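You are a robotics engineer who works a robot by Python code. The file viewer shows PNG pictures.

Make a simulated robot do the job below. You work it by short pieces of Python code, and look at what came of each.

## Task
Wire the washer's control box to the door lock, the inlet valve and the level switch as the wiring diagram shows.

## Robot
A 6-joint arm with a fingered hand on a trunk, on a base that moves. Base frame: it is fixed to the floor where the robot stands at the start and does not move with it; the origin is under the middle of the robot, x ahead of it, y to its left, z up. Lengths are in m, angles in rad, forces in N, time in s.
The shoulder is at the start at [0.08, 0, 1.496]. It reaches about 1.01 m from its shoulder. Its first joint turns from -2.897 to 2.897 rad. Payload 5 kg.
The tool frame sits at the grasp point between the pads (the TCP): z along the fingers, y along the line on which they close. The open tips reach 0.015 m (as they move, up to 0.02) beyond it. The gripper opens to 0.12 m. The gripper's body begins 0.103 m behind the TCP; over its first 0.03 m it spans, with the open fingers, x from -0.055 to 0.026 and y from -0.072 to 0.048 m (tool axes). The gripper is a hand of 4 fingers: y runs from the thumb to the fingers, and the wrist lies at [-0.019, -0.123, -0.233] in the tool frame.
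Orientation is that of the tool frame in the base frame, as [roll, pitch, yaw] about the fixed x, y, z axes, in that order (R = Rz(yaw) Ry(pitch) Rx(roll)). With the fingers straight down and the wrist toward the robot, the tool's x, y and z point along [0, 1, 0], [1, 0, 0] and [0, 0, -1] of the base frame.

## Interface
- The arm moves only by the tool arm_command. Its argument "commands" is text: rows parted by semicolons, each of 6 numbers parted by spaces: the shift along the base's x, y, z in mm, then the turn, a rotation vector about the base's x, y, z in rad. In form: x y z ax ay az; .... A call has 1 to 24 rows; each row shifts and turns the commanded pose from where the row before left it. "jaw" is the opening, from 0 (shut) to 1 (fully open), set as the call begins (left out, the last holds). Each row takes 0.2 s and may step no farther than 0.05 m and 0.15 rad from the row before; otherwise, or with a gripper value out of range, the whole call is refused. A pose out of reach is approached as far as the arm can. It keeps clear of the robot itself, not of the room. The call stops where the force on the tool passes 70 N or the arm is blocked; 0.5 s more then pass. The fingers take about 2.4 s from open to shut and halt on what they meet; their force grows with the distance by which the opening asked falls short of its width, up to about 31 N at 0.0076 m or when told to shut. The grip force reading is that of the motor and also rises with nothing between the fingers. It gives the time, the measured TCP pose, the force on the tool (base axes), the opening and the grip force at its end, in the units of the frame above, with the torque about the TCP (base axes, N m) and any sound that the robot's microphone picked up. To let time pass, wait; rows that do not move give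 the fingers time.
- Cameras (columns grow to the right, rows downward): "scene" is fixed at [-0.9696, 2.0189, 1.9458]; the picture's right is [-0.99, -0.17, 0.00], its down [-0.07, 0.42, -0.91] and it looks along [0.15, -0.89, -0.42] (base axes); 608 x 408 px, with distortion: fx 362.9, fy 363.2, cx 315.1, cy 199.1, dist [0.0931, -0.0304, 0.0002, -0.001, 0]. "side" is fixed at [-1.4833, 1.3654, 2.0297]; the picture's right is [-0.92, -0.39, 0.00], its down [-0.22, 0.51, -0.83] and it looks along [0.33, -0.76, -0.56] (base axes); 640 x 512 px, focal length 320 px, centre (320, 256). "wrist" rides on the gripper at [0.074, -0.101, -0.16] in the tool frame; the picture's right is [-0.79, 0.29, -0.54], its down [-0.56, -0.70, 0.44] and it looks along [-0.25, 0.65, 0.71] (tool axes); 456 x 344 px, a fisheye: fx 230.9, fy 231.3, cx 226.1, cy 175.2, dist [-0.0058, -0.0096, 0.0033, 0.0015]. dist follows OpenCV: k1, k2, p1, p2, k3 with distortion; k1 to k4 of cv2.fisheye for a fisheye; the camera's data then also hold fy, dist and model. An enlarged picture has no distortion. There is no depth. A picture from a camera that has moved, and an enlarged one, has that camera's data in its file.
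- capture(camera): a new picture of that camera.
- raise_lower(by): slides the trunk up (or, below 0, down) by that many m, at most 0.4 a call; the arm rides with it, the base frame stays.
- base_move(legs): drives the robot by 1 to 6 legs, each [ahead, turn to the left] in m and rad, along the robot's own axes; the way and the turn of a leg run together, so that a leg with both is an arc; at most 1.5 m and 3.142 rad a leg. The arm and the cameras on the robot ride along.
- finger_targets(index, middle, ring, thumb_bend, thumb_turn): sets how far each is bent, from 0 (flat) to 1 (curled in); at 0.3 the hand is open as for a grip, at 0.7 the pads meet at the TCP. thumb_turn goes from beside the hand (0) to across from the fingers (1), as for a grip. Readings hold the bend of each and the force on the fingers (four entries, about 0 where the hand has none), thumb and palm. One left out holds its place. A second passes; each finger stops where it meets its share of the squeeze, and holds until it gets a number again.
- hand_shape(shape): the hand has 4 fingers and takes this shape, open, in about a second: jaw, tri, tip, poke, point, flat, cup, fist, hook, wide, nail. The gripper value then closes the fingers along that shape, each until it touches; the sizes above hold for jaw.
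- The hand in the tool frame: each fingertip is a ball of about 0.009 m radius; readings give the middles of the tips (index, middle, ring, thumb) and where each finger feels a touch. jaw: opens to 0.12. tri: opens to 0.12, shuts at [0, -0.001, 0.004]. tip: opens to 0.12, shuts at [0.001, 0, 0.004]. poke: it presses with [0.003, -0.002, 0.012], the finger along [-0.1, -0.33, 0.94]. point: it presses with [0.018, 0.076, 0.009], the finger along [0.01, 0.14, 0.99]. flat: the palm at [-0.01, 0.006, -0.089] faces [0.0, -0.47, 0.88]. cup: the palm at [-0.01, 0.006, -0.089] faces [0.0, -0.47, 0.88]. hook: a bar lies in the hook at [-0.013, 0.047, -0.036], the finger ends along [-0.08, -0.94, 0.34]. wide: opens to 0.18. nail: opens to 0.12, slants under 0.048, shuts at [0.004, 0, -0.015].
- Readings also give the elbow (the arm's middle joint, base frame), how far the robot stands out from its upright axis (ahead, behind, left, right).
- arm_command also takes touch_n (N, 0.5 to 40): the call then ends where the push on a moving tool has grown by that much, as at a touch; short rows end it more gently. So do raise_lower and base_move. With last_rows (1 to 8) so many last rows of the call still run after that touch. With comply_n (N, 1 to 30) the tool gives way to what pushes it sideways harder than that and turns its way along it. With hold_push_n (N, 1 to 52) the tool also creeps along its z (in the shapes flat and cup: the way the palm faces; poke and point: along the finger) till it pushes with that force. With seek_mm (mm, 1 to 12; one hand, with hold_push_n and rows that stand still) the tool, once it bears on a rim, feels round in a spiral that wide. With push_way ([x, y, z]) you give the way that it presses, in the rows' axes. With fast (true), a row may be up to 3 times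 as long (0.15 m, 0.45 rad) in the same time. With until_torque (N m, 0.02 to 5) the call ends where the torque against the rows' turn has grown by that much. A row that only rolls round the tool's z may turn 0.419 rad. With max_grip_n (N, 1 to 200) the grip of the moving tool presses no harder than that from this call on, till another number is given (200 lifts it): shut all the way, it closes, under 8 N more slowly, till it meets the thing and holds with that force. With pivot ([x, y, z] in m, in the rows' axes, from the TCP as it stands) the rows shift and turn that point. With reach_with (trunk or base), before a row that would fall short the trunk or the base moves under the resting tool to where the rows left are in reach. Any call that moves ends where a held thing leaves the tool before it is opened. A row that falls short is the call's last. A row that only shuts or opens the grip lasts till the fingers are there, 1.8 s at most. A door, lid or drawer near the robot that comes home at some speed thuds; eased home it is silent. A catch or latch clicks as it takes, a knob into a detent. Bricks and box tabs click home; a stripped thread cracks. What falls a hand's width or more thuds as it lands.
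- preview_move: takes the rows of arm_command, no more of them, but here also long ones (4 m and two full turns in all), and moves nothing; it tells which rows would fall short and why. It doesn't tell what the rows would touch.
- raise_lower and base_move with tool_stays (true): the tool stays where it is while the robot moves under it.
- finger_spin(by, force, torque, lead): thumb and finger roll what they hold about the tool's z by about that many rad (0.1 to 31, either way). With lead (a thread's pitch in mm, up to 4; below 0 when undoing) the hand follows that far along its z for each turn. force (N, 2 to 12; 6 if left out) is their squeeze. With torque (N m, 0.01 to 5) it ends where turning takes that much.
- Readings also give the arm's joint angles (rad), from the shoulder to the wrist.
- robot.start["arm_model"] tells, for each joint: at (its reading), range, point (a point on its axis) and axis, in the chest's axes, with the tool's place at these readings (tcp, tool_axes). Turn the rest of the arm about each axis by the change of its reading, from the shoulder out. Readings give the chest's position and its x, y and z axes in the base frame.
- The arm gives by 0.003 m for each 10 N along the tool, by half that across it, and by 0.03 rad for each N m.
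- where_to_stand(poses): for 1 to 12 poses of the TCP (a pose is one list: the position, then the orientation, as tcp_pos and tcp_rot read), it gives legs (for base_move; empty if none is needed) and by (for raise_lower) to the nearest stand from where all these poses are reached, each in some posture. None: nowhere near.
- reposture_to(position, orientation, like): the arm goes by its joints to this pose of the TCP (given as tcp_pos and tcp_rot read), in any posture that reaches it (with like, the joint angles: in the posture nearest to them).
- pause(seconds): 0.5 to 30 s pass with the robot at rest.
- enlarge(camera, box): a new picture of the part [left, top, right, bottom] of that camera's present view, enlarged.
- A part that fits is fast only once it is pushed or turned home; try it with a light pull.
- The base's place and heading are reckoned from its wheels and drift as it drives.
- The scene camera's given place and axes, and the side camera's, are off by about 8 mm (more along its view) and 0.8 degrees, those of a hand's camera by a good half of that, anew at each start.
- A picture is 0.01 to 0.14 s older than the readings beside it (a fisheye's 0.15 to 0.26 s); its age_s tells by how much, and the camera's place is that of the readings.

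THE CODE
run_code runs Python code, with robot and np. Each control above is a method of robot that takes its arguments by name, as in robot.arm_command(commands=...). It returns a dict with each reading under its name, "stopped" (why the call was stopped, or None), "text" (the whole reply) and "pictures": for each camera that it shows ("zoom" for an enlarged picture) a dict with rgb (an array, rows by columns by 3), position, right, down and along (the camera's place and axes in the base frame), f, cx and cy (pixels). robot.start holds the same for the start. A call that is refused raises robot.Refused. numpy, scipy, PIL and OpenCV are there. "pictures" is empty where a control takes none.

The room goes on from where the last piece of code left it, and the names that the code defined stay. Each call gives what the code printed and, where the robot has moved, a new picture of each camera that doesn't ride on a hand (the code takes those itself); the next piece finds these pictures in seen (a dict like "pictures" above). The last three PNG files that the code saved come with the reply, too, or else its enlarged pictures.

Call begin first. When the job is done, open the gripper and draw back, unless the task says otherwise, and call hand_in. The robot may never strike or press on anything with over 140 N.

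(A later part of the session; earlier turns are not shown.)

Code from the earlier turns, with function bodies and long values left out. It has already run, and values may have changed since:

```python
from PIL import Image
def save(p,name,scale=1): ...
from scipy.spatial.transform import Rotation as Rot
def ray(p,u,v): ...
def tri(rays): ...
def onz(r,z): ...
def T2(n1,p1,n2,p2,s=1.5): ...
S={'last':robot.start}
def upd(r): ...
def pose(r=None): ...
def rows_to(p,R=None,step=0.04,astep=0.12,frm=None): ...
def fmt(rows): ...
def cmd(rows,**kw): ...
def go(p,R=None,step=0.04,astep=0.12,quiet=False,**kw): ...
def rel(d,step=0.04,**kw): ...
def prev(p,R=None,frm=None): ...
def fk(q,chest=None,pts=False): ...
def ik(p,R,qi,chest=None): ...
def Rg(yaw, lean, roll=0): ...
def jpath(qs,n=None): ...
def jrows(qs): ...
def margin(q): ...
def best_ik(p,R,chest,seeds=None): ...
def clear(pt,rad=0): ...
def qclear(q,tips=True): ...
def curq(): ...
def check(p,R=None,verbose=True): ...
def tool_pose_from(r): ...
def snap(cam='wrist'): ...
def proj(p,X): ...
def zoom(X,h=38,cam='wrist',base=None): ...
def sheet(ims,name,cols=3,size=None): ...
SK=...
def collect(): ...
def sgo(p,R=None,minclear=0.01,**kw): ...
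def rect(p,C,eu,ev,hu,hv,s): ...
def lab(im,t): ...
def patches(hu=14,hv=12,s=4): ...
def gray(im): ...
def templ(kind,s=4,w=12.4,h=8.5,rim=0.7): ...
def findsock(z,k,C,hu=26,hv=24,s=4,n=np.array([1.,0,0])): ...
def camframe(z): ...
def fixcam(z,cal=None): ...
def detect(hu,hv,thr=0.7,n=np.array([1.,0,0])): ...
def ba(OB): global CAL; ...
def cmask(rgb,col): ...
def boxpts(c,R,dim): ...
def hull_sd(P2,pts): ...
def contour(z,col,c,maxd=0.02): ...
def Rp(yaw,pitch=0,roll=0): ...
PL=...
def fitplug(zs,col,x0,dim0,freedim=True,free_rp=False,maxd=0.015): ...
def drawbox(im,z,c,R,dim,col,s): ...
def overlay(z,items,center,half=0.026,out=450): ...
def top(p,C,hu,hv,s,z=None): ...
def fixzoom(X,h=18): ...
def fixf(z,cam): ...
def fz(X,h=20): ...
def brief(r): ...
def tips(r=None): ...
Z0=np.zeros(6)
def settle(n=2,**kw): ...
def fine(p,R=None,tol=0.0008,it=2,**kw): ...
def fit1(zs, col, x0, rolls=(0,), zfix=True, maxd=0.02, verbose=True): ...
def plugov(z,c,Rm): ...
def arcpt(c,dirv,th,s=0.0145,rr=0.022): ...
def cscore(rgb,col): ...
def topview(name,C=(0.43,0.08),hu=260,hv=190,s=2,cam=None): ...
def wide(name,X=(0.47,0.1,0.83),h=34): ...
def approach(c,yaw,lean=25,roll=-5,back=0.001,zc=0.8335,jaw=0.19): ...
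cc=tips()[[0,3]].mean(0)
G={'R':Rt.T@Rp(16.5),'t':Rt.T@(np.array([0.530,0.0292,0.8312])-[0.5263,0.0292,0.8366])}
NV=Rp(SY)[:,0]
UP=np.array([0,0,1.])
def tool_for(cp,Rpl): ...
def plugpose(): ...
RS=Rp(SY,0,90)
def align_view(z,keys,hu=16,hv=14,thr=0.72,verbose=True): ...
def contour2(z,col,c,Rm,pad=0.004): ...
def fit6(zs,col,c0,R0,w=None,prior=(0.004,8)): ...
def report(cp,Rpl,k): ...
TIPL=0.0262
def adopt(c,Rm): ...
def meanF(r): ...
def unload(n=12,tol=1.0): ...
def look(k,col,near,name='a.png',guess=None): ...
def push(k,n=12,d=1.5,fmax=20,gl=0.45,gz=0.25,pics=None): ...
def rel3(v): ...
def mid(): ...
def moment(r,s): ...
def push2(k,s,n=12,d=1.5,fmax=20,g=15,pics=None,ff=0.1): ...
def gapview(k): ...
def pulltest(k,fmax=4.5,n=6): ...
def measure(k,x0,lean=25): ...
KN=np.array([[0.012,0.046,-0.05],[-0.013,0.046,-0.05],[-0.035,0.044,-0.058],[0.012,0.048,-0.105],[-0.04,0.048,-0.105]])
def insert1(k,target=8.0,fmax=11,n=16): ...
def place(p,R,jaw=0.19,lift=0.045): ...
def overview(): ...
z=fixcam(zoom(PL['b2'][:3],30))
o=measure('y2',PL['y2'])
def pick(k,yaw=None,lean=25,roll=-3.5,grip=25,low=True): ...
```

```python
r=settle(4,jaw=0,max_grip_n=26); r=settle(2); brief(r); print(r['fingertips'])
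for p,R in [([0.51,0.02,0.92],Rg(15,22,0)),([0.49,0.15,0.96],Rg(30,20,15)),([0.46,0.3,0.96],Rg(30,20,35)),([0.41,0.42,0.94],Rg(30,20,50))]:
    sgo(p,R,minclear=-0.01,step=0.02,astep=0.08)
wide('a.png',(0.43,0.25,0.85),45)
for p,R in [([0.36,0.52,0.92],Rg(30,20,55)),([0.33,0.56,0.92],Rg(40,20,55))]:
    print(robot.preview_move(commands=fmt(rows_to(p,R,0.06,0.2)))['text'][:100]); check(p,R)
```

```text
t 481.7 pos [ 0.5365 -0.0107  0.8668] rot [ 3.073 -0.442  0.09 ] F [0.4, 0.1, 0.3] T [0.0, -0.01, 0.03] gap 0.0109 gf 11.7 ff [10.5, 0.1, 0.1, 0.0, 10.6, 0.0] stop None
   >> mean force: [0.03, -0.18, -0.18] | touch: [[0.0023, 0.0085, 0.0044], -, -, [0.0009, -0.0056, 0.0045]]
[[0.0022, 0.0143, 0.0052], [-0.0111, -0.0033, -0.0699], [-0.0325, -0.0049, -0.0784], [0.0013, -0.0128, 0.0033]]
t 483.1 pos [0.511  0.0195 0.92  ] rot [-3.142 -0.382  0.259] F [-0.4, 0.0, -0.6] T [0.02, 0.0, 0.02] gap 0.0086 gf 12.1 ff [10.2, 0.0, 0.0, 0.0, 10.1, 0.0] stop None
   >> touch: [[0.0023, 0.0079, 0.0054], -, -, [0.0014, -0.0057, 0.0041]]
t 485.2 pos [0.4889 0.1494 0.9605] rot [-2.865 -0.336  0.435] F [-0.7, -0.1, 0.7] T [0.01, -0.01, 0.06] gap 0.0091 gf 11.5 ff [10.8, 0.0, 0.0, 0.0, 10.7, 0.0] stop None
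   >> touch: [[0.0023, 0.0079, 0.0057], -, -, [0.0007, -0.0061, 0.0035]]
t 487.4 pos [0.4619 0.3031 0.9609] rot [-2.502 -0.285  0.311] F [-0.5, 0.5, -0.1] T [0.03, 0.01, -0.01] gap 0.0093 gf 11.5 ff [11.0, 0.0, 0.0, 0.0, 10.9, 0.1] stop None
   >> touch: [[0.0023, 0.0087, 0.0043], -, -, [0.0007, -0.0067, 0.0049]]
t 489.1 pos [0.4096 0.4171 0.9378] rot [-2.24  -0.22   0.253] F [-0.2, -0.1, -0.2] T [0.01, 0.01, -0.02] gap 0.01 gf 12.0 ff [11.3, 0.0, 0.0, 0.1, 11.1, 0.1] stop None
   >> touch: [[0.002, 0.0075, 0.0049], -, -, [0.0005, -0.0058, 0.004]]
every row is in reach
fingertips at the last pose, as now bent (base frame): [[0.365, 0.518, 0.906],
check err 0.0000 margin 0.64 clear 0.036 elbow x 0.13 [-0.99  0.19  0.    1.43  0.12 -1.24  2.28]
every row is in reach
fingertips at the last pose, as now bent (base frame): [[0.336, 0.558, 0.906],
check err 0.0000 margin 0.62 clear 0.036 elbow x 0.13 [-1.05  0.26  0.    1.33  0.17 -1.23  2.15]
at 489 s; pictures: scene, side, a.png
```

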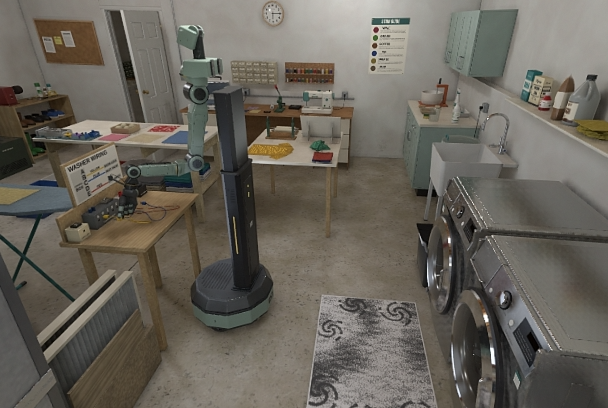

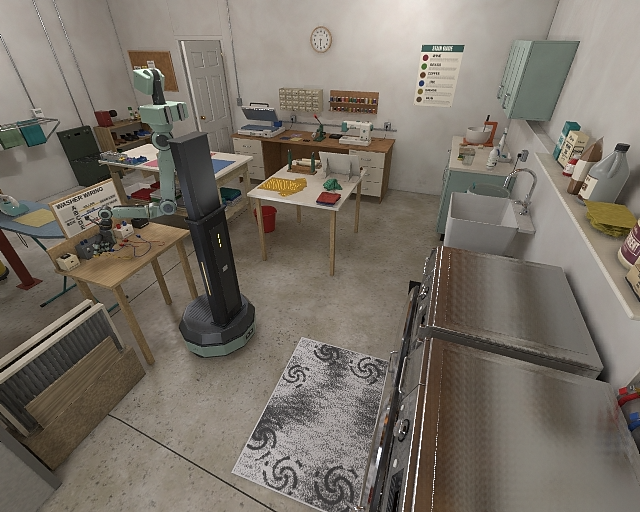

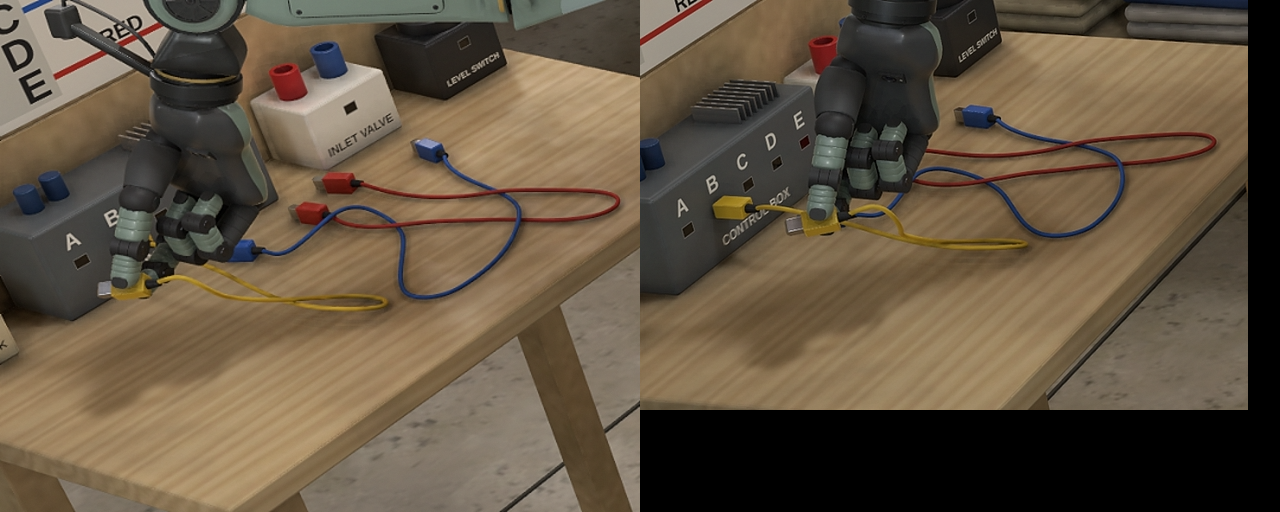

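```python
sgo([0.45,0.46,0.88],Rg(20,25,5),minclear=-0.02,step=0.02,astep=0.08)
r=settle(6,jaw=0,max_grip_n=200); r=settle(3); brief(r); print(r['fingertips'])
wide('a.png',(0.43,0.35,0.84),34)
```

```text
t 491.9 pos [0.4487 0.4608 0.8781] rot [-3.048 -0.435  0.314] F [0.2, 1.1, -0.2] T [-0.03, -0.01, -0.04] gap 0.0095 gf 13.4 ff [20.3, 0.1, 0.0, 0.0, 20.3, 0.0] stop None
   >> touch: [[0.0019, 0.0083, 0.0034], -, -, [0.0009, -0.0064, 0.0041]]
t 494.2 pos [0.4487 0.4604 0.8784] rot [-3.045 -0.433  0.315] F [0.0, -1.0, 0.7] T [0.01, 0.04, -0.02] gap 0.0098 gf 13.5 ff [13.1, 0.1, 0.1, 0.1, 13.1, 0.0] stop None
   >> mean force: [0.07, -0.09, -0.09] | touch: [[0.002, 0.0074, 0.0044], -, -, [0.0019, -0.007, 0.0037]]
[[0.002, 0.0132, 0.0051], [-0.011, -0.0021, -0.07], [-0.033, -0.0043, -0.0779], [0.0025, -0.014, 0.0028]]
at 494 s; pictures: scene, side, a.png
```

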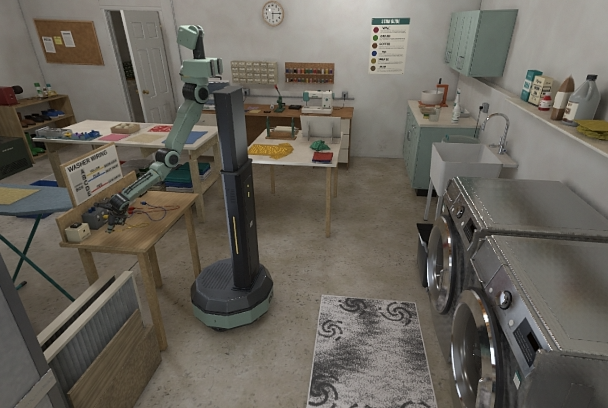

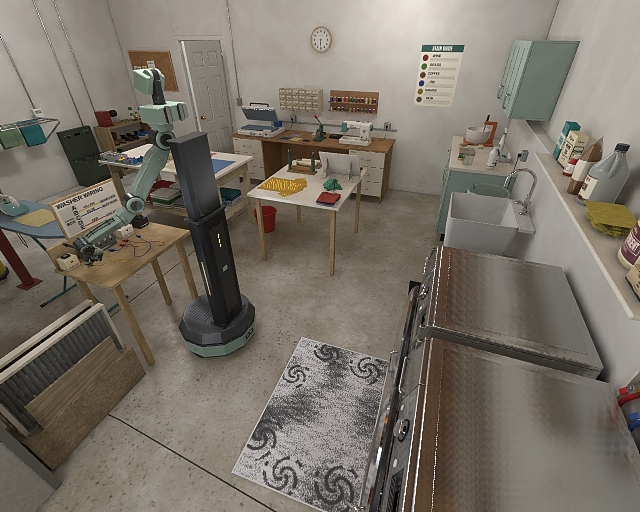

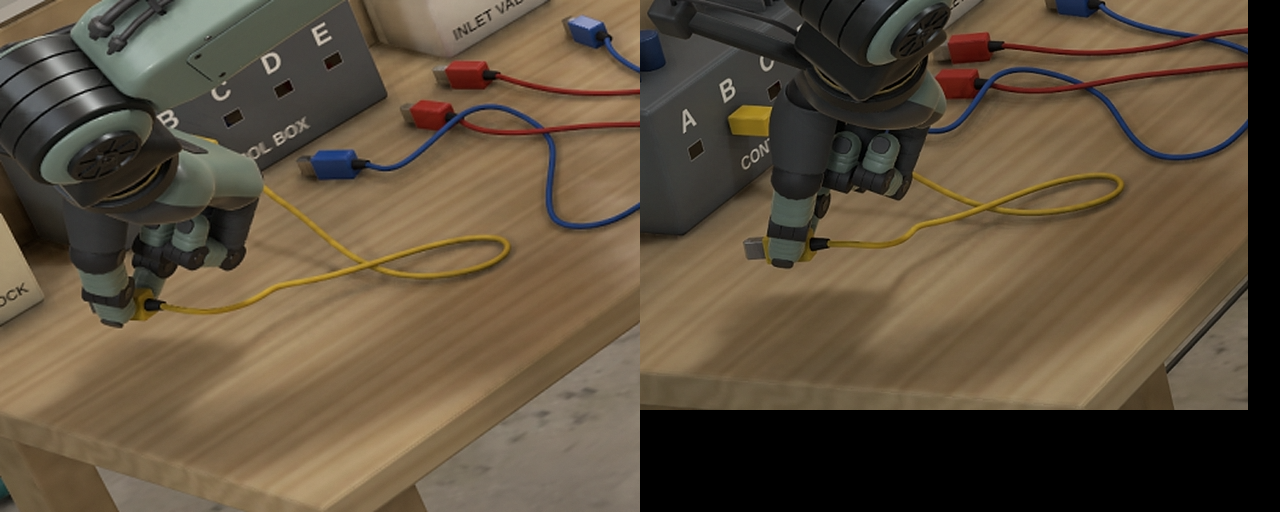

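```python
sgo([0.45,0.43,0.855],Rg(20,25,-3.5),minclear=-0.03,step=0.01,astep=0.06)
r=rel([0,0,-0.02],step=0.0015,touch_n=2.5); r=settle(2); brief(r); print(mid())
r=settle(4,jaw=0.17); brief(r)
cc=plugpose()[0]; z=fixcam(zoom(cc,32)); 
o=fit1([z],'y',[cc[0],cc[1],0.831,22],(0,90)); sheet([z,plugov(z,o[2][:3],Rp(o[2][3],0,o[1]))]+fz(cc,12),'a.png',2,450); print(tips()[[0,3]])
```

```text
Traceback (most recent call last):
  File "code82", line 2, in <module>
    sgo([0.45,0.43,0.855],Rg(20,25,-3.5),minclear=-0.03,step=0.01,astep=0.06)
    ~~~^^^^^^^^^^^^^^^^^^^^^^^^^^^^^^^^^^^^^^^^^^^^^^^^^^^^^^^^^^^^^^^^^^^^^^
  File "code15", line 6, in sgo
    if me>2e-3 or mc<minclear: raise Exception('unsafe %.4f %.2f %.3f %s'%(me,mm,mc,q))
                               ^^^^^^^^^^^^^^^^^^^^^^^^^^^^^^^^^^^^^^^^^^^^^^^^^^^^^^^^
Exception: unsafe 0.0039 0.14 0.027 [-1.1767  0.7379  0.      0.2085 -0.7732 -1.3605  2.8656]
at 494 s; pictures: none, as the robot has not moved
```

```python
check([0.44,0.395,0.833],Rg(25,25,-3.5))
sgo([0.44,0.395,0.855],Rg(25,25,-3.5),minclear=-0.03,step=0.01,astep=0.06)
r=rel([0,0,-0.02],step=0.0015,touch_n=2.5); r=settle(2); brief(r); print(mid())
r=settle(4,jaw=0.17); brief(r)
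cc=plugpose()[0]; z=fixcam(zoom(cc,32)); 
o=fit1([z],'y',[cc[0],cc[1],0.831,27],(0,90)); sheet([z,plugov(z,o[2][:3],Rp(o[2][3],0,o[1]))]+fz(cc,12),'a.png',2,450); print(tips()[[0,3]])
```

```text
check err 0.0000 margin 0.31 clear 0.002 elbow x 0.17 [-1.17  0.48  0.    0.63 -0.79 -1.43  2.69]
t 496.4 pos [0.4423 0.3958 0.8564] rot [ 3.068 -0.435  0.464] F [-0.3, 0.7, -0.3] T [0.02, 0.01, -0.03] gap 0.0098 gf 14.3 ff [13.2, 0.1, 0.0, 0.0, 13.2, 0.0] stop None
   >> touch: [[0.0026, 0.0076, 0.0037], -, -, [0.0021, -0.0069, 0.0034]]
t 499.7 pos [0.4417 0.3951 0.8373] rot [ 3.068 -0.435  0.464] F [-0.2, 0.4, 0.7] T [0.04, 0.0, 0.01] gap 0.0098 gf 14.3 ff [13.3, 0.0, 0.0, 0.0, 14.2, 0.1] stop None
   >> touch: [[0.0017, 0.0077, 0.0038], -, -, [0.0012, -0.0068, 0.0042]]
t 500.1 pos [0.4417 0.395  0.8373] rot [ 3.068 -0.435  0.464] F [-0.3, -0.2, 0.7] T [0.02, 0.02, -0.01] gap 0.0098 gf 14.5 ff [13.3, 0.0, 0.0, 0.0, 14.4, 0.0] stop None
   >> mean force: [-0.09, -0.43, 1.19] | touch: [[0.0024, 0.0081, 0.0035], -, -, [0.0012, -0.0064, 0.0038]]
[0.4443 0.3964 0.8343]
t 502.1 pos [0.4413 0.3937 0.8384] rot [ 3.07  -0.436  0.463] F [-0.6, 0.7, 2.3] T [0.04, 0.06, 0.01] gap 0.0207 gf 0.0 ff [0.1, 0.1, 0.0, 0.0, 2.3, 0.0] stop None
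   >> mean force: [0.27, -0.46, 1.43] | touch: [-, -, -, [-0.006, -0.0217, 0.0144]]
 roll 0 cost 15.2 [ 0.4463  0.4     0.8312 30.5173] med 0.49 1
 roll 90 cost 18.2 [ 0.4464  0.3986  0.8296 24.4436] med 1.0 1
[[0.4513 0.3786 0.8372]
 [0.4352 0.4132 0.8344]]
at 502 s; pictures: scene, side, a.png
```

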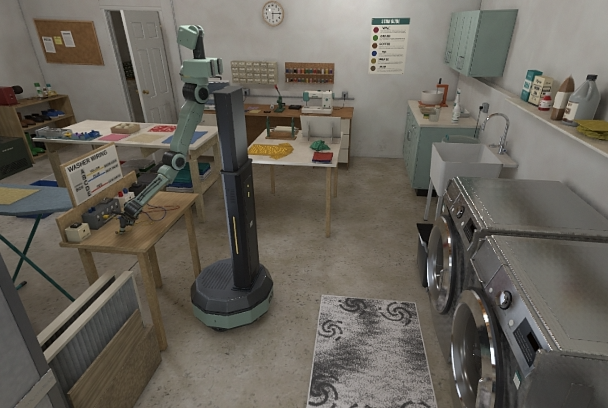

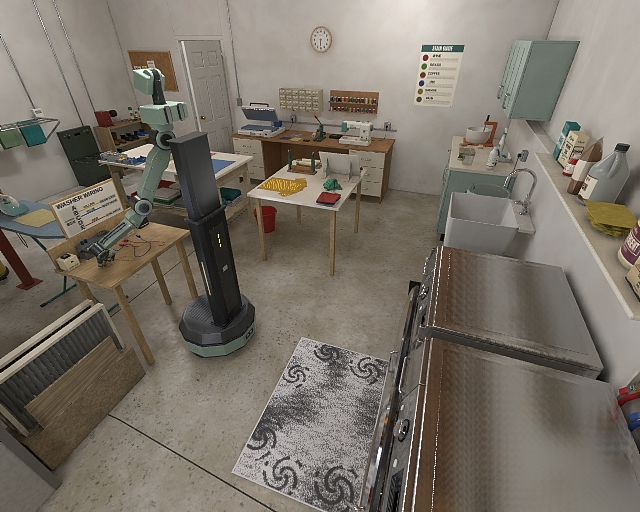

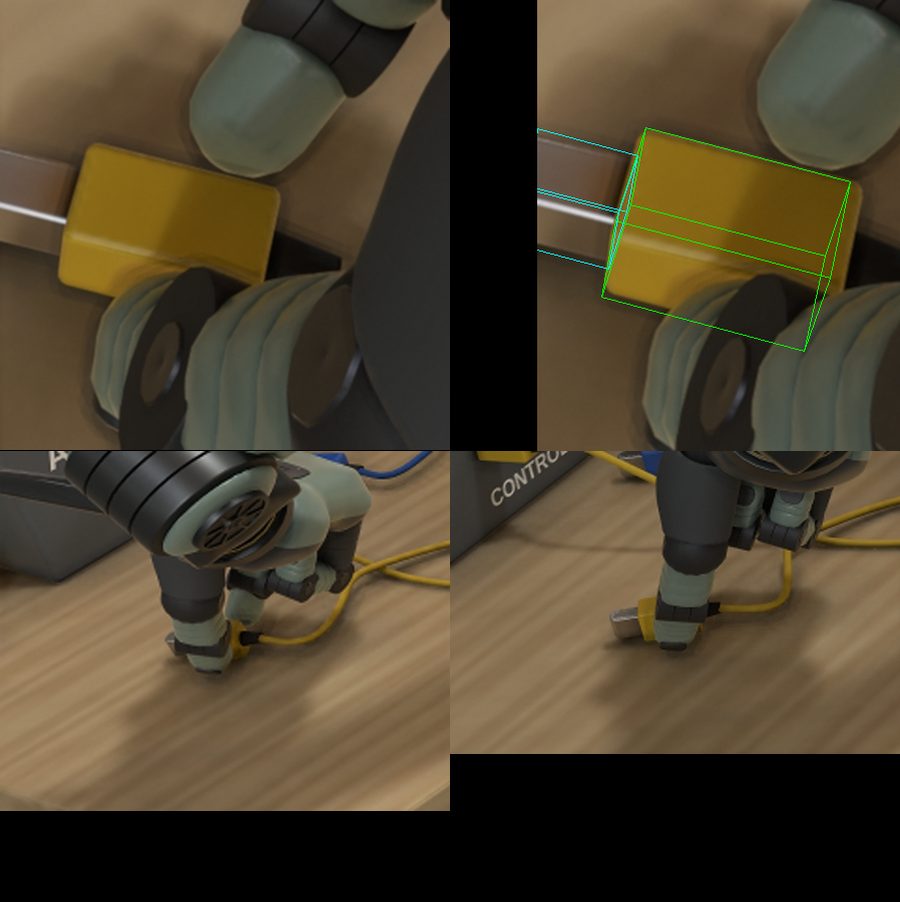

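```python
H=Rp(27)[:,0]
r=cmd([np.r_[H*2.0+UP*1.0+Rp(27)[:,1]*0.5,0,0,0],Z0,Z0]); brief(r); print(tips()[[0,3]])
r=settle(4,jaw=0,max_grip_n=26); r=settle(3); brief(r); print(r['fingertips'],tips()[[0,3]])
t=tips(); ax=t[3]-t[0]; yw=np.degrees(np.arctan2(-ax[0],ax[1])); cc=mid()+Rp(yw)[:,0]*0.002; cc[2]=0.8315; adopt(cc,Rp(yw)); print(yw)
r=rel([0,0,0.035],step=0.007); settle(2)
z=fixcam(zoom(plugpose()[0]+NV*0.005,32)); sheet([plugov(z,*plugpose())]+fz(plugpose()[0],12),'a.png',3,450)
```

```text
t 502.8 pos [0.4419 0.3957 0.8366] rot [ 3.07  -0.436  0.463] F [0.0, 0.0, 2.3] T [0.05, 0.03, 0.03] gap 0.0204 gf 0.1 ff [0.0, 0.0, 0.0, 0.0, 1.8, 0.1] stop None
   >> mean force: [-0.62, -0.17, 2.17] | touch: [-, -, -, [-0.007, -0.0207, 0.0134]]
[[0.4519 0.3806 0.8354]
 [0.4351 0.4132 0.8326]]
t 505.4 pos [0.4424 0.3959 0.8363] rot [ 3.068 -0.435  0.464] F [0.1, 0.6, -0.3] T [-0.02, 0.0, -0.02] gap 0.0104 gf 11.3 ff [9.9, 0.0, 0.0, 0.0, 10.0, 0.0] stop None
   >> mean force: [-0.28, 0.11, -0.09] | touch: [[0.0013, 0.0069, 0.0035], -, -, [0.0007, -0.007, 0.0037]]
[[0.0021, 0.0137, 0.0053], [-0.0115, -0.0029, -0.0706], [-0.0331, -0.0052, -0.0777], [-0.0003, -0.0133, 0.0037]] [[0.452  0.385  0.8333]
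 [0.4381 0.4083 0.8319]]
30.840665245787108
t 506.7 pos [0.4421 0.3956 0.8724] rot [ 3.07  -0.434  0.463] F [0.7, 0.3, 0.5] T [0.02, 0.0, -0.03] gap 0.0104 gf 12.0 ff [9.9, 0.1, 0.1, 0.1, 9.9, 0.0] stop None
   >> touch: [[0.0013, 0.0068, 0.0035], -, -, [0.0006, -0.007, 0.0042]]
at 507 s; pictures: scene, side, a.png
```

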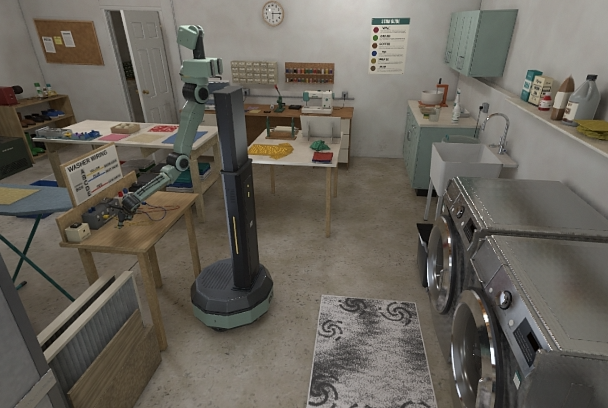

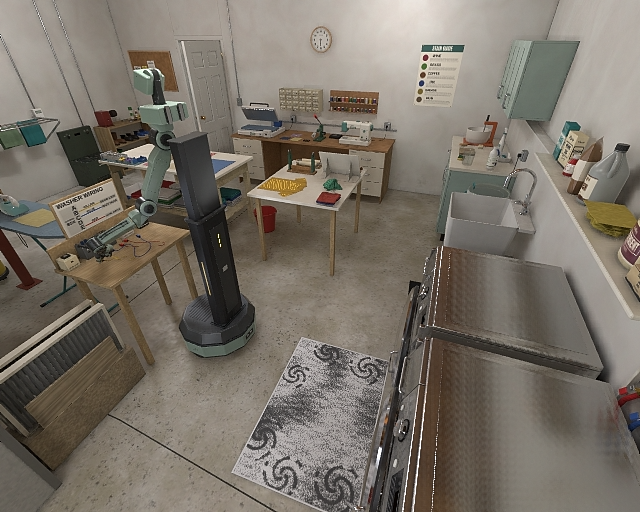

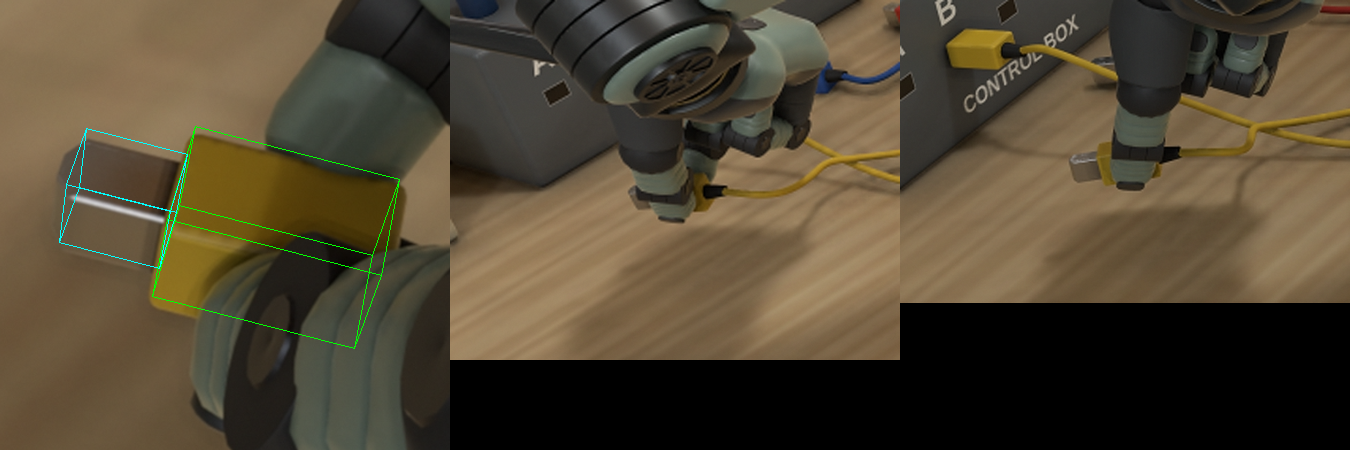

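```python
import inspect
print(S['last']['text'])
cp,Rpl=plugpose()
z=fixcam(zoom(cp+NV*0.005,32))
ims=[z,plugov(z,cp,Rpl)]+fz(cp,12)
sheet(ims,'a.png',2,500)
w=robot.capture(camera='wrist')['pictures']['wrist']
Image.fromarray(w['rgb']).resize((912,688),Image.LANCZOS).save('b.png')
wide('c.png',np.array([0.5,0.25,0.85]),70) if False else None
print(G, KN)
```

```text
time: 507.2
tcp_pos: [0.4421, 0.3955, 0.8723]
tcp_rot: [3.068, -0.435, 0.464]
force: [0.0, 0.2, 0.1]
mean force: [0.29, 0.17, -0.31]
ft_torque: [-0.01, -0.02, -0.01]
finger_gap: 0.0104
grasp_force: 11.6
shape: tip
bend: [0.66, 1.0, 1.0, 0.67, 1.0]
finger forces: [10.0, 0.0, 0.0, 0.0, 10.0, 0.0]
fingertips: [[0.0021, 0.0137, 0.0053], [-0.0115, -0.0029, -0.0706], [-0.0331, -0.0052, -0.0777], [-0.0003, -0.0133, 0.0037]]
touch: [[0.0012, 0.0073, 0.0037], -, -, [0.0015, -0.0073, 0.0035]]
joint angles: [-1.169, 0.407, 0.0, 0.878, -0.784, -1.559, 2.567]
elbow: [0.1572, 0.1803, 1.2015]
joints allow a turn about the tool's z of: [0.524, -1.745]
trunk travel left (down, up): [-0.838, 0.002]
robot x, y, heading: [0.0005, -0.0026, 0.0]
stands out: [0.465, 0.296, 0.527, 0.338]
chest position: [0.0005, 0.0001, 1.5582]
chest axes: [[1.0, 0.0, 0.0], [0.0, 1.0, -0.0001], [0.0, 0.0001, 1.0]]
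{'R': array([[ 0.9044, -0.0673,  0.4214],
       [-0.1049, -0.9922,  0.0667],
       [ 0.4137, -0.1045, -0.9044]]), 't': array([ 0.0022, -0.0001,  0.0063])} [[ 0.012  0.046 -0.05 ]
 [-0.013  0.046 -0.05 ]
 [-0.035  0.044 -0.058]
 [ 0.012  0.048 -0.105]
 [-0.04   0.048 -0.105]]
at 507 s; pictures: a.png, b.png
```

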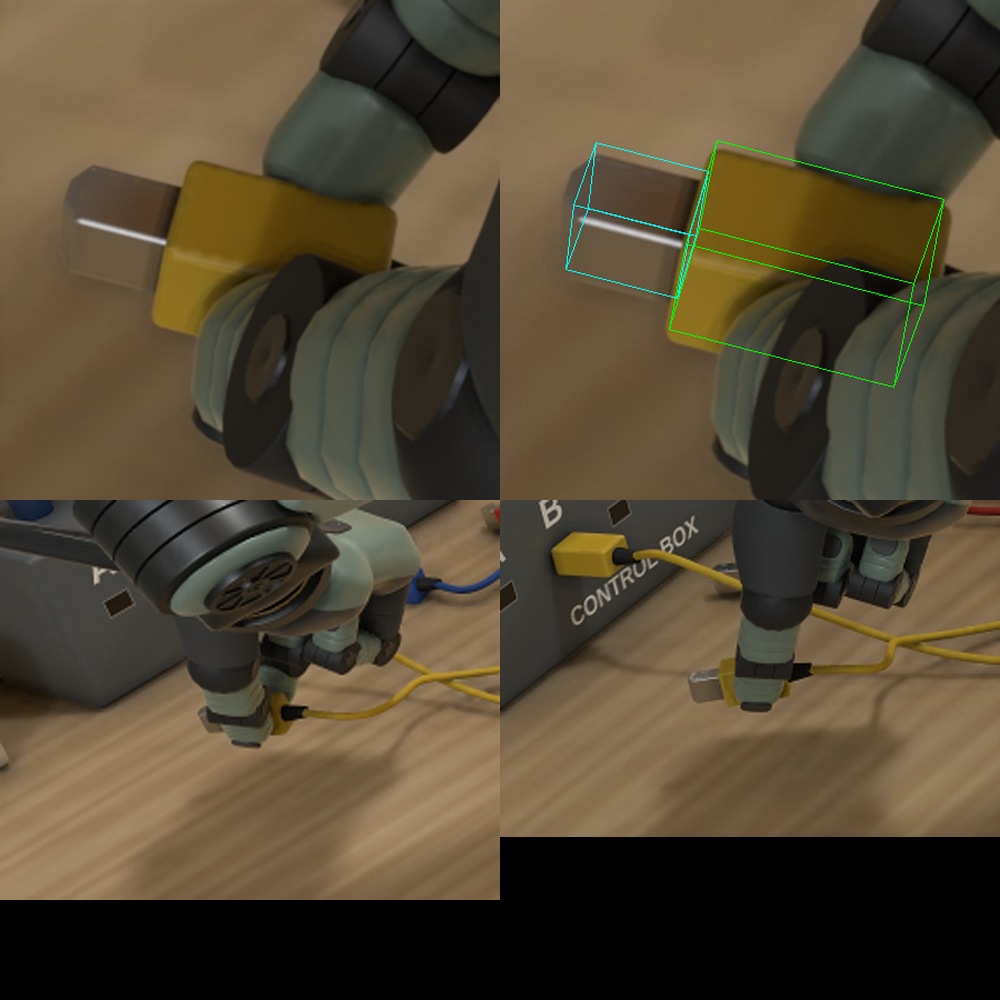

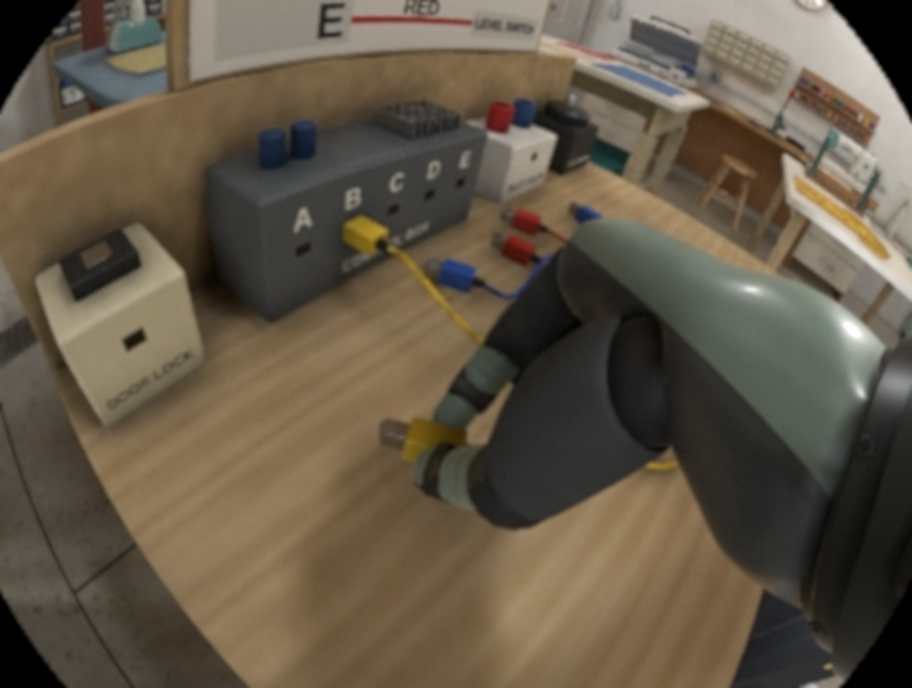

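```python
p,R=pose()
go([p[0],p[1],0.850],R,step=0.008,astep=0.06,quiet=True)
r=rel([0,0,-0.015],step=0.001,touch_n=2.0)
r=settle(3); brief(r); print(mid(), plugpose()[0])
z0=zoom(plugpose()[0],32)
r=settle(4,jaw=0.17); brief(r)
z1=zoom(plugpose()[0],32)
sheet([z0,z1]+fz(plugpose()[0],12),'a.png',2,450)
```

```text
t 512.1 pos [0.4439 0.3961 0.8365] rot [ 3.068 -0.435  0.464] F [0.6, -0.6, 1.5] T [0.03, 0.01, -0.01] gap 0.0118 gf 12.0 ff [10.6, 0.0, 0.1, 0.0, 11.4, 0.0] stop stopped in row 15: the force on the tool changed by as much as was asked; the commanded pose now lies on the row's line, as far along as the tool got
   >> touch: [[0.0009, 0.0075, 0.0037], -, -, [0.0, -0.0074, 0.0043]] | stopped in row 15: the force on the tool changed by as much as was asked; the commanded pose now lies on the row's line, as far along as the tool got
t 512.7 pos [0.4439 0.3962 0.8365] rot [ 3.068 -0.435  0.464] F [-1.0, 0.4, 0.8] T [-0.02, 0.03, 0.0] gap 0.0118 gf 11.7 ff [10.5, 0.0, 0.0, 0.0, 11.4, 0.1] stop None
   >> mean force: [-0.18, -0.56, 0.82] | touch: [[0.0014, 0.0075, 0.0043], -, -, [0.001, -0.0069, 0.004]]
[0.446  0.3971 0.8337] [0.4483 0.398  0.8317]
t 514.8 pos [0.444  0.3963 0.8367] rot [ 3.068 -0.435  0.464] F [-0.3, -0.1, 1.6] T [0.05, 0.0, 0.01] gap 0.0221 gf 0.1 ff [0.0, 0.1, 0.0, 0.0, 1.8, 0.0] stop None
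   >> mean force: [0.05, -0.31, 1.13] | touch: [-, -, -, [-0.0075, -0.0212, 0.0142]]
at 515 s; pictures: scene, side, a.png
```

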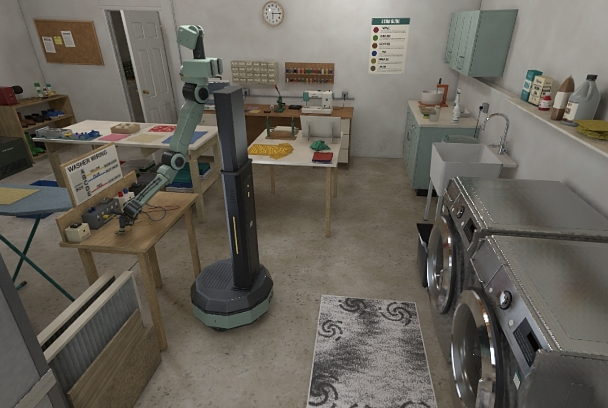

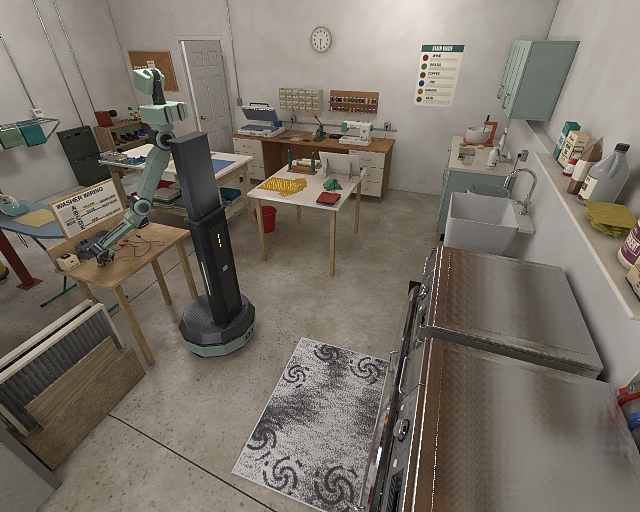

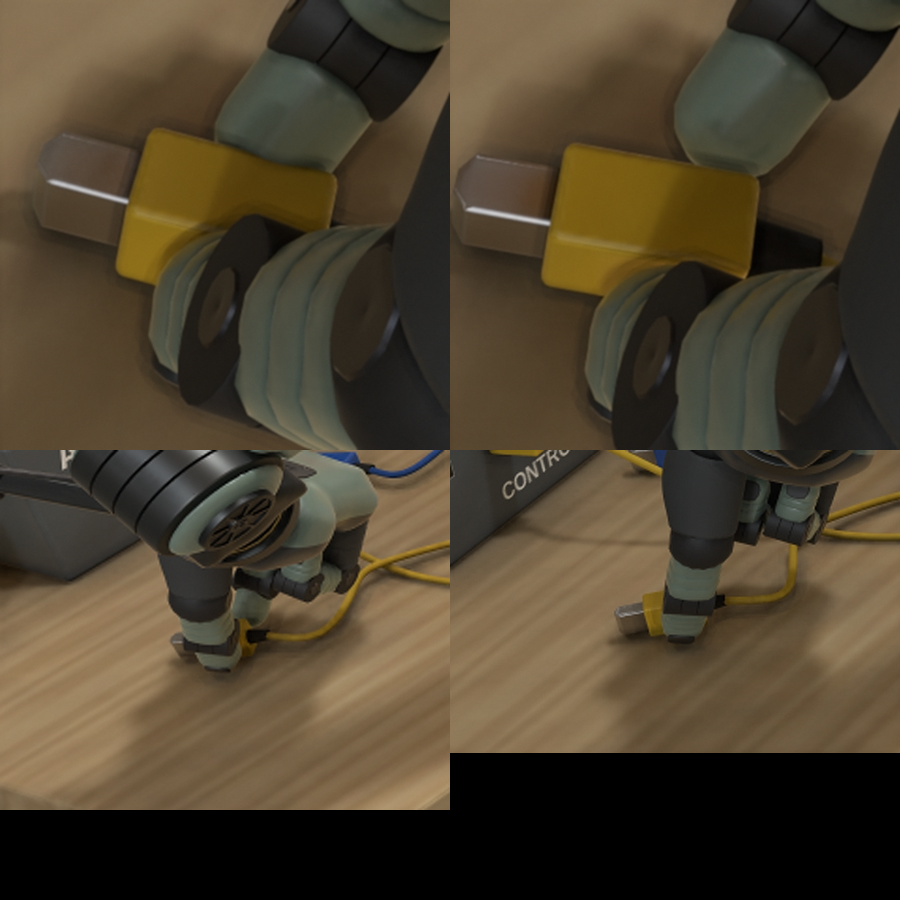

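```python
c0=plugpose()[0]+Rp(28)[:,0]*0.003
rel([-0.003,0,0.03],step=0.008); settle(3,jaw=0.19)
zs=[fixcam(zoom(c0,30))]
x0=[c0[0],c0[1],0.8312,32]
o=fit1(zs,'y',x0,(0,),maxd=0.015)
p,R=pose()
sgo(c0+Rp(30)[:,0]*-0.045+UP*0.05,R,quiet=True); settle(3)
zs.append(fixcam(zoom(c0,30)))
o=fit1(zs[1:],'y',x0,(0,),maxd=0.015)
o=fit1(zs,'y',x0,(0,90),maxd=0.015); PL['y2']=o[2]
sheet([plugov(z,o[2][:3],Rp(o[2][3],0,o[1])) for z in zs],'m.png',2,450)
```

```text
t 516.2 pos [0.439  0.3941 0.8658] rot [ 3.068 -0.435  0.464] F [0.2, -1.2, -0.5] T [-0.01, 0.0, 0.0] gap 0.0193 gf 0.1 ff [0.0, 0.0, 0.1, 0.1, 0.0, 0.0] stop None
 roll 0 cost 22.4 [ 0.4494  0.4015  0.8312 34.6922] med 0.51 1
 roll 0 cost 7.0 [ 0.4481  0.4002  0.8312 33.2832] med 0.44 1
 roll 0 cost 32.7 [ 0.4482  0.4004  0.8312 33.3667] med 0.62 2
 roll 90 cost 41.0 [ 0.4491  0.3998  0.8296 28.0864] med 1.1 2
at 518 s; pictures: scene, side, m.png
```

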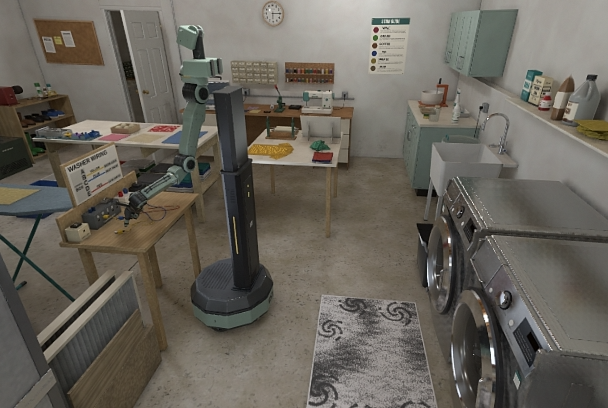

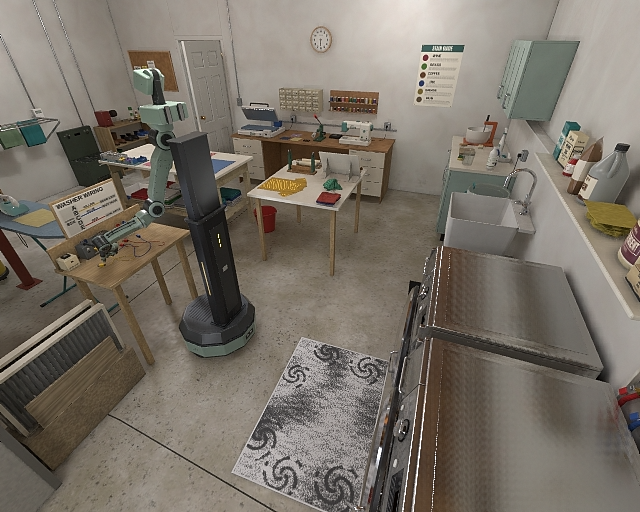

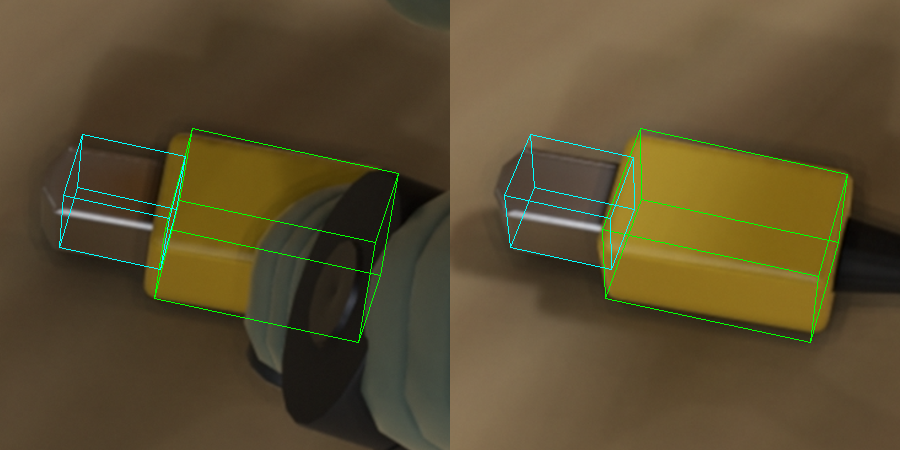

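```python
PL['y2']=[0.449,0.4008,0.8312,33]
def pick2(k,yaw=None,lean=25,roll=-3.5,grip=25,zc=0.8340,back=0.001):
    yaw=PL[k][3] if yaw is None else yaw
    c=approach(PL[k],yaw-4,lean,roll,back=back,zc=zc)
    for i in range(4):
        r=S['last']
        if max(r['finger forces'])<0.35: break
        cmd([np.r_[0,0,0.8,0,0,0],Z0,Z0]); print('raise',mid(),S['last']['finger forces'])
    ims=[zoom(c,32)]
    r=settle(4,jaw=0,max_grip_n=grip); r=settle(3); brief(r); print(r['fingertips'],tips()[[0,3]].ravel())
    t=tips(); ax=t[3]-t[0]; yw=np.degrees(np.arctan2(-ax[0],ax[1])); L=Rp(yw)[:,1]
    cc=np.array(PL[k][:3]); cc=cc+L*((mid()-cc)@L); print('pinch yaw',round(yw,1),'plug yaw',yaw,'offset',rel3(mid()-cc))
    adopt(cc,Rp((yw*2+yaw)/3)); ims.append(zoom(c,32))
    r=rel(-Rp(yaw)[:,0]*0.003+UP*0.03,step=0.006); r=settle(2); brief(r)
    z=fixcam(zoom(plugpose()[0]+NV*0.005,32)); ims.append(plugov(z,*plugpose())); ims+=fz(plugpose()[0],12)
    sheet(ims,'a.png',3,450)
pick2('y2',yaw=32,zc=0.8345)
```

```text
t 521.9 pos [0.4454 0.3977 0.8559] rot [ 3.077 -0.436  0.518] F [0.0, -0.4, -0.6] T [-0.03, -0.01, -0.02] gap 0.021 gf 0.0 ff [0.0, 0.0, 0.1, 0.1, 0.0, 0.0] stop None
   >> mean force: [0.03, 0.01, -0.2]
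t 524.1 pos [0.4443 0.3981 0.8393] rot [ 3.077 -0.436  0.518] F [-0.5, 0.0, 0.9] T [-0.01, 0.01, 0.01] gap 0.021 gf 0.0 ff [0.0, 0.0, 0.0, 0.0, 0.0, 0.0] stop None
   >> mean force: [0.09, -0.53, 0.06]
tips [0.4563 0.3817 0.8362 0.4363 0.4179 0.8345] want [0.4481 0.4003 0.8345]
t 526.6 pos [0.4443 0.3981 0.8392] rot [ 3.077 -0.436  0.518] F [0.8, -0.6, -0.6] T [0.02, -0.01, 0.0] gap 0.0071 gf 24.9 ff [23.7, 0.0, 0.0, 0.0, 24.0, 0.0] stop None
   >> mean force: [0.22, -0.03, 0.11] | touch: [[0.0016, 0.0065, 0.0047], -, -, [0.0004, -0.0071, 0.0041]]
[[0.0024, 0.0119, 0.0047], [-0.0112, -0.002, -0.0683], [-0.0328, -0.0058, -0.0784], [-0.0014, -0.0141, 0.0034]] [0.4537 0.3894 0.8367 0.4379 0.4104 0.8347]
pinch yaw 36.9 plug yaw 32 offset [-2.6 -1.7  4.5]
t 528.2 pos [0.4427 0.3968 0.8698] rot [ 3.077 -0.436  0.518] F [-0.4, 0.1, -1.0] T [-0.05, -0.01, 0.01] gap 0.0071 gf 25.2 ff [24.0, 0.0, 0.0, 0.1, 24.1, 0.1] stop None
   >> touch: [[0.002, 0.0066, 0.0053], -, -, [0.0012, -0.0072, 0.0037]]
t 528.7 pos [0.4426 0.3969 0.8697] rot [ 3.077 -0.436  0.518] F [-0.2, 1.1, -0.3] T [-0.02, 0.03, 0.01] gap 0.0071 gf 25.2 ff [23.9, 0.1, 0.1, 0.0, 24.0, 0.1] stop None
   >> mean force: [-0.06, 0.36, -0.4] | touch: [[0.0018, 0.007, 0.005], -, -, [0.002, -0.0068, 0.0034]]
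at 529 s; pictures: scene, side, a.png
```

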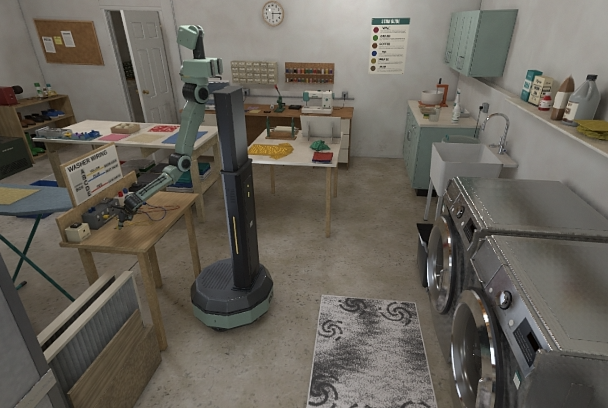

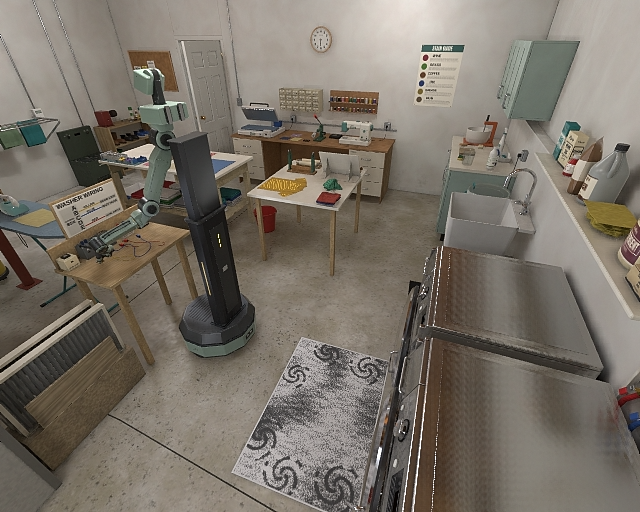

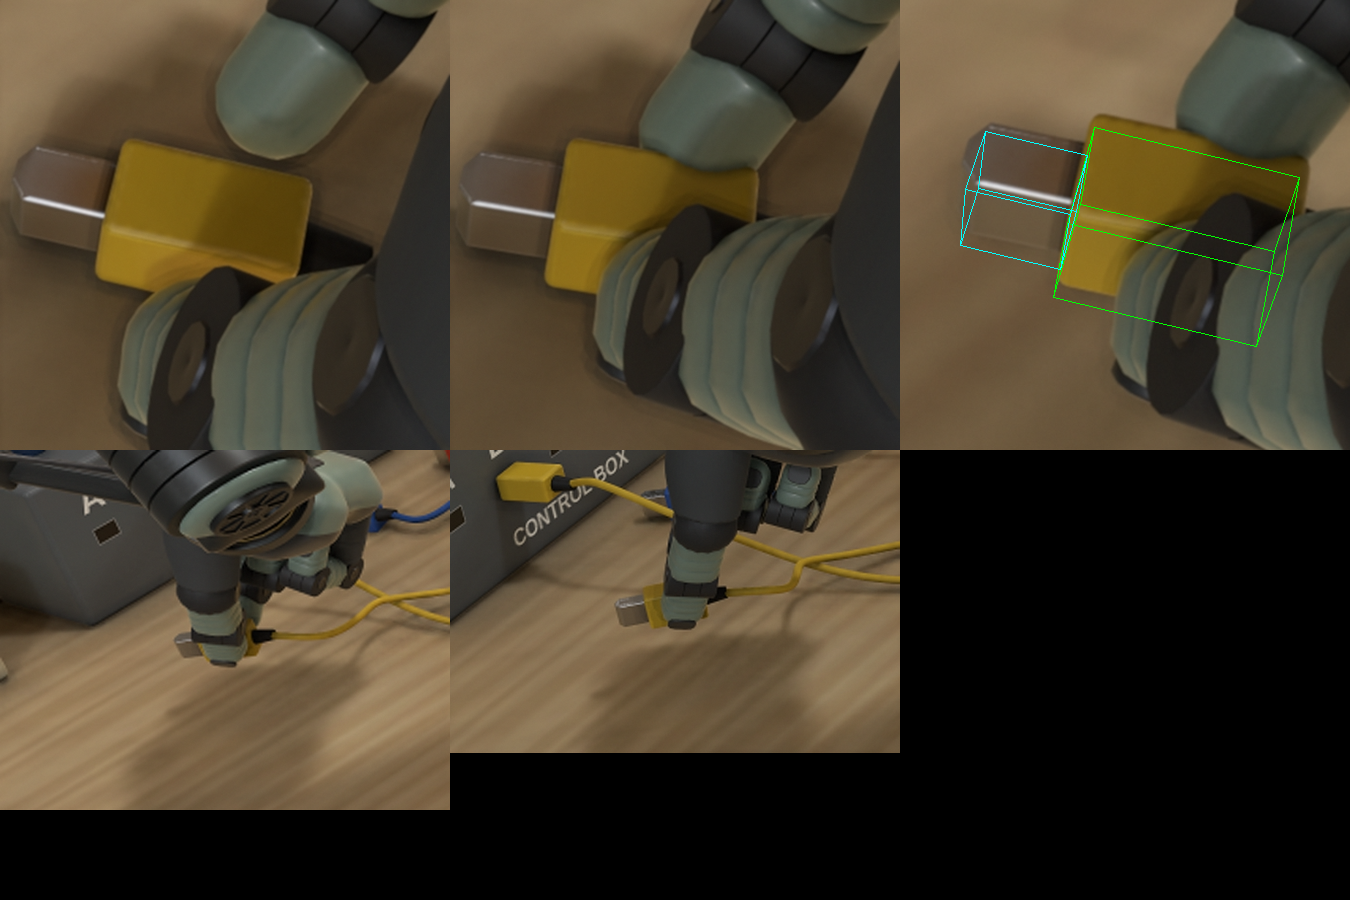

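```python
k='door'
print(SK.keys())
pt,Rt=tool_for(SK[k]-NV*(TIPL+0.02)+UP*0.012,RS)
print(pt,Rot.from_matrix(Rt).as_euler('xyz'))
print('knuckles',(KN@Rt.T+pt).round(3), 'wrist',Rt@[-0.019,-0.123,-0.233]+pt)
p,R=pose()
sgo([0.46,0.40,0.93],R,quiet=True)
check([0.49,0.45,0.94],Rt)
sgo([0.49,0.45,0.94],Rt,step=0.02,astep=0.1)
check(pt,Rt)
wide('c.png',(0.5,0.35,0.86),30)
```

```text
dict_keys(['door', 'A', 'B', 'C', 'D', 'E', 'valve', 'level'])
[0.5407 0.4718 0.8824] [-1.6765  0.088  -0.3907]
knuckles [[0.528 0.418 0.841]
 [0.505 0.428 0.843]
 [0.482 0.429 0.848]
 [0.507 0.367 0.845]
 [0.459 0.387 0.849]] wrist [0.4518 0.2719 1.0304]
check err 0.0000 margin 0.38 clear 0.029 elbow x 0.14 [-0.66  0.08  0.    1.4   0.59 -0.85  2.41]
t 533.5 pos [0.4899 0.4487 0.9406] rot [-1.676  0.086 -0.397] F [0.0, 0.9, -0.6] T [0.01, -0.04, 0.02] gap 0.0073 gf 24.9 ff [24.9, 0.1, 0.0, 0.0, 24.6, 0.0] stop None
   >> touch: [[0.0035, 0.0069, 0.0059], -, -, [0.0032, -0.007, 0.0034]]
check err 0.0000 margin 0.65 clear -0.028 elbow x 0.15 [-0.63  0.29  0.    0.95  0.77 -0.67  2.15]
at 534 s; pictures: scene, side, c.png
```

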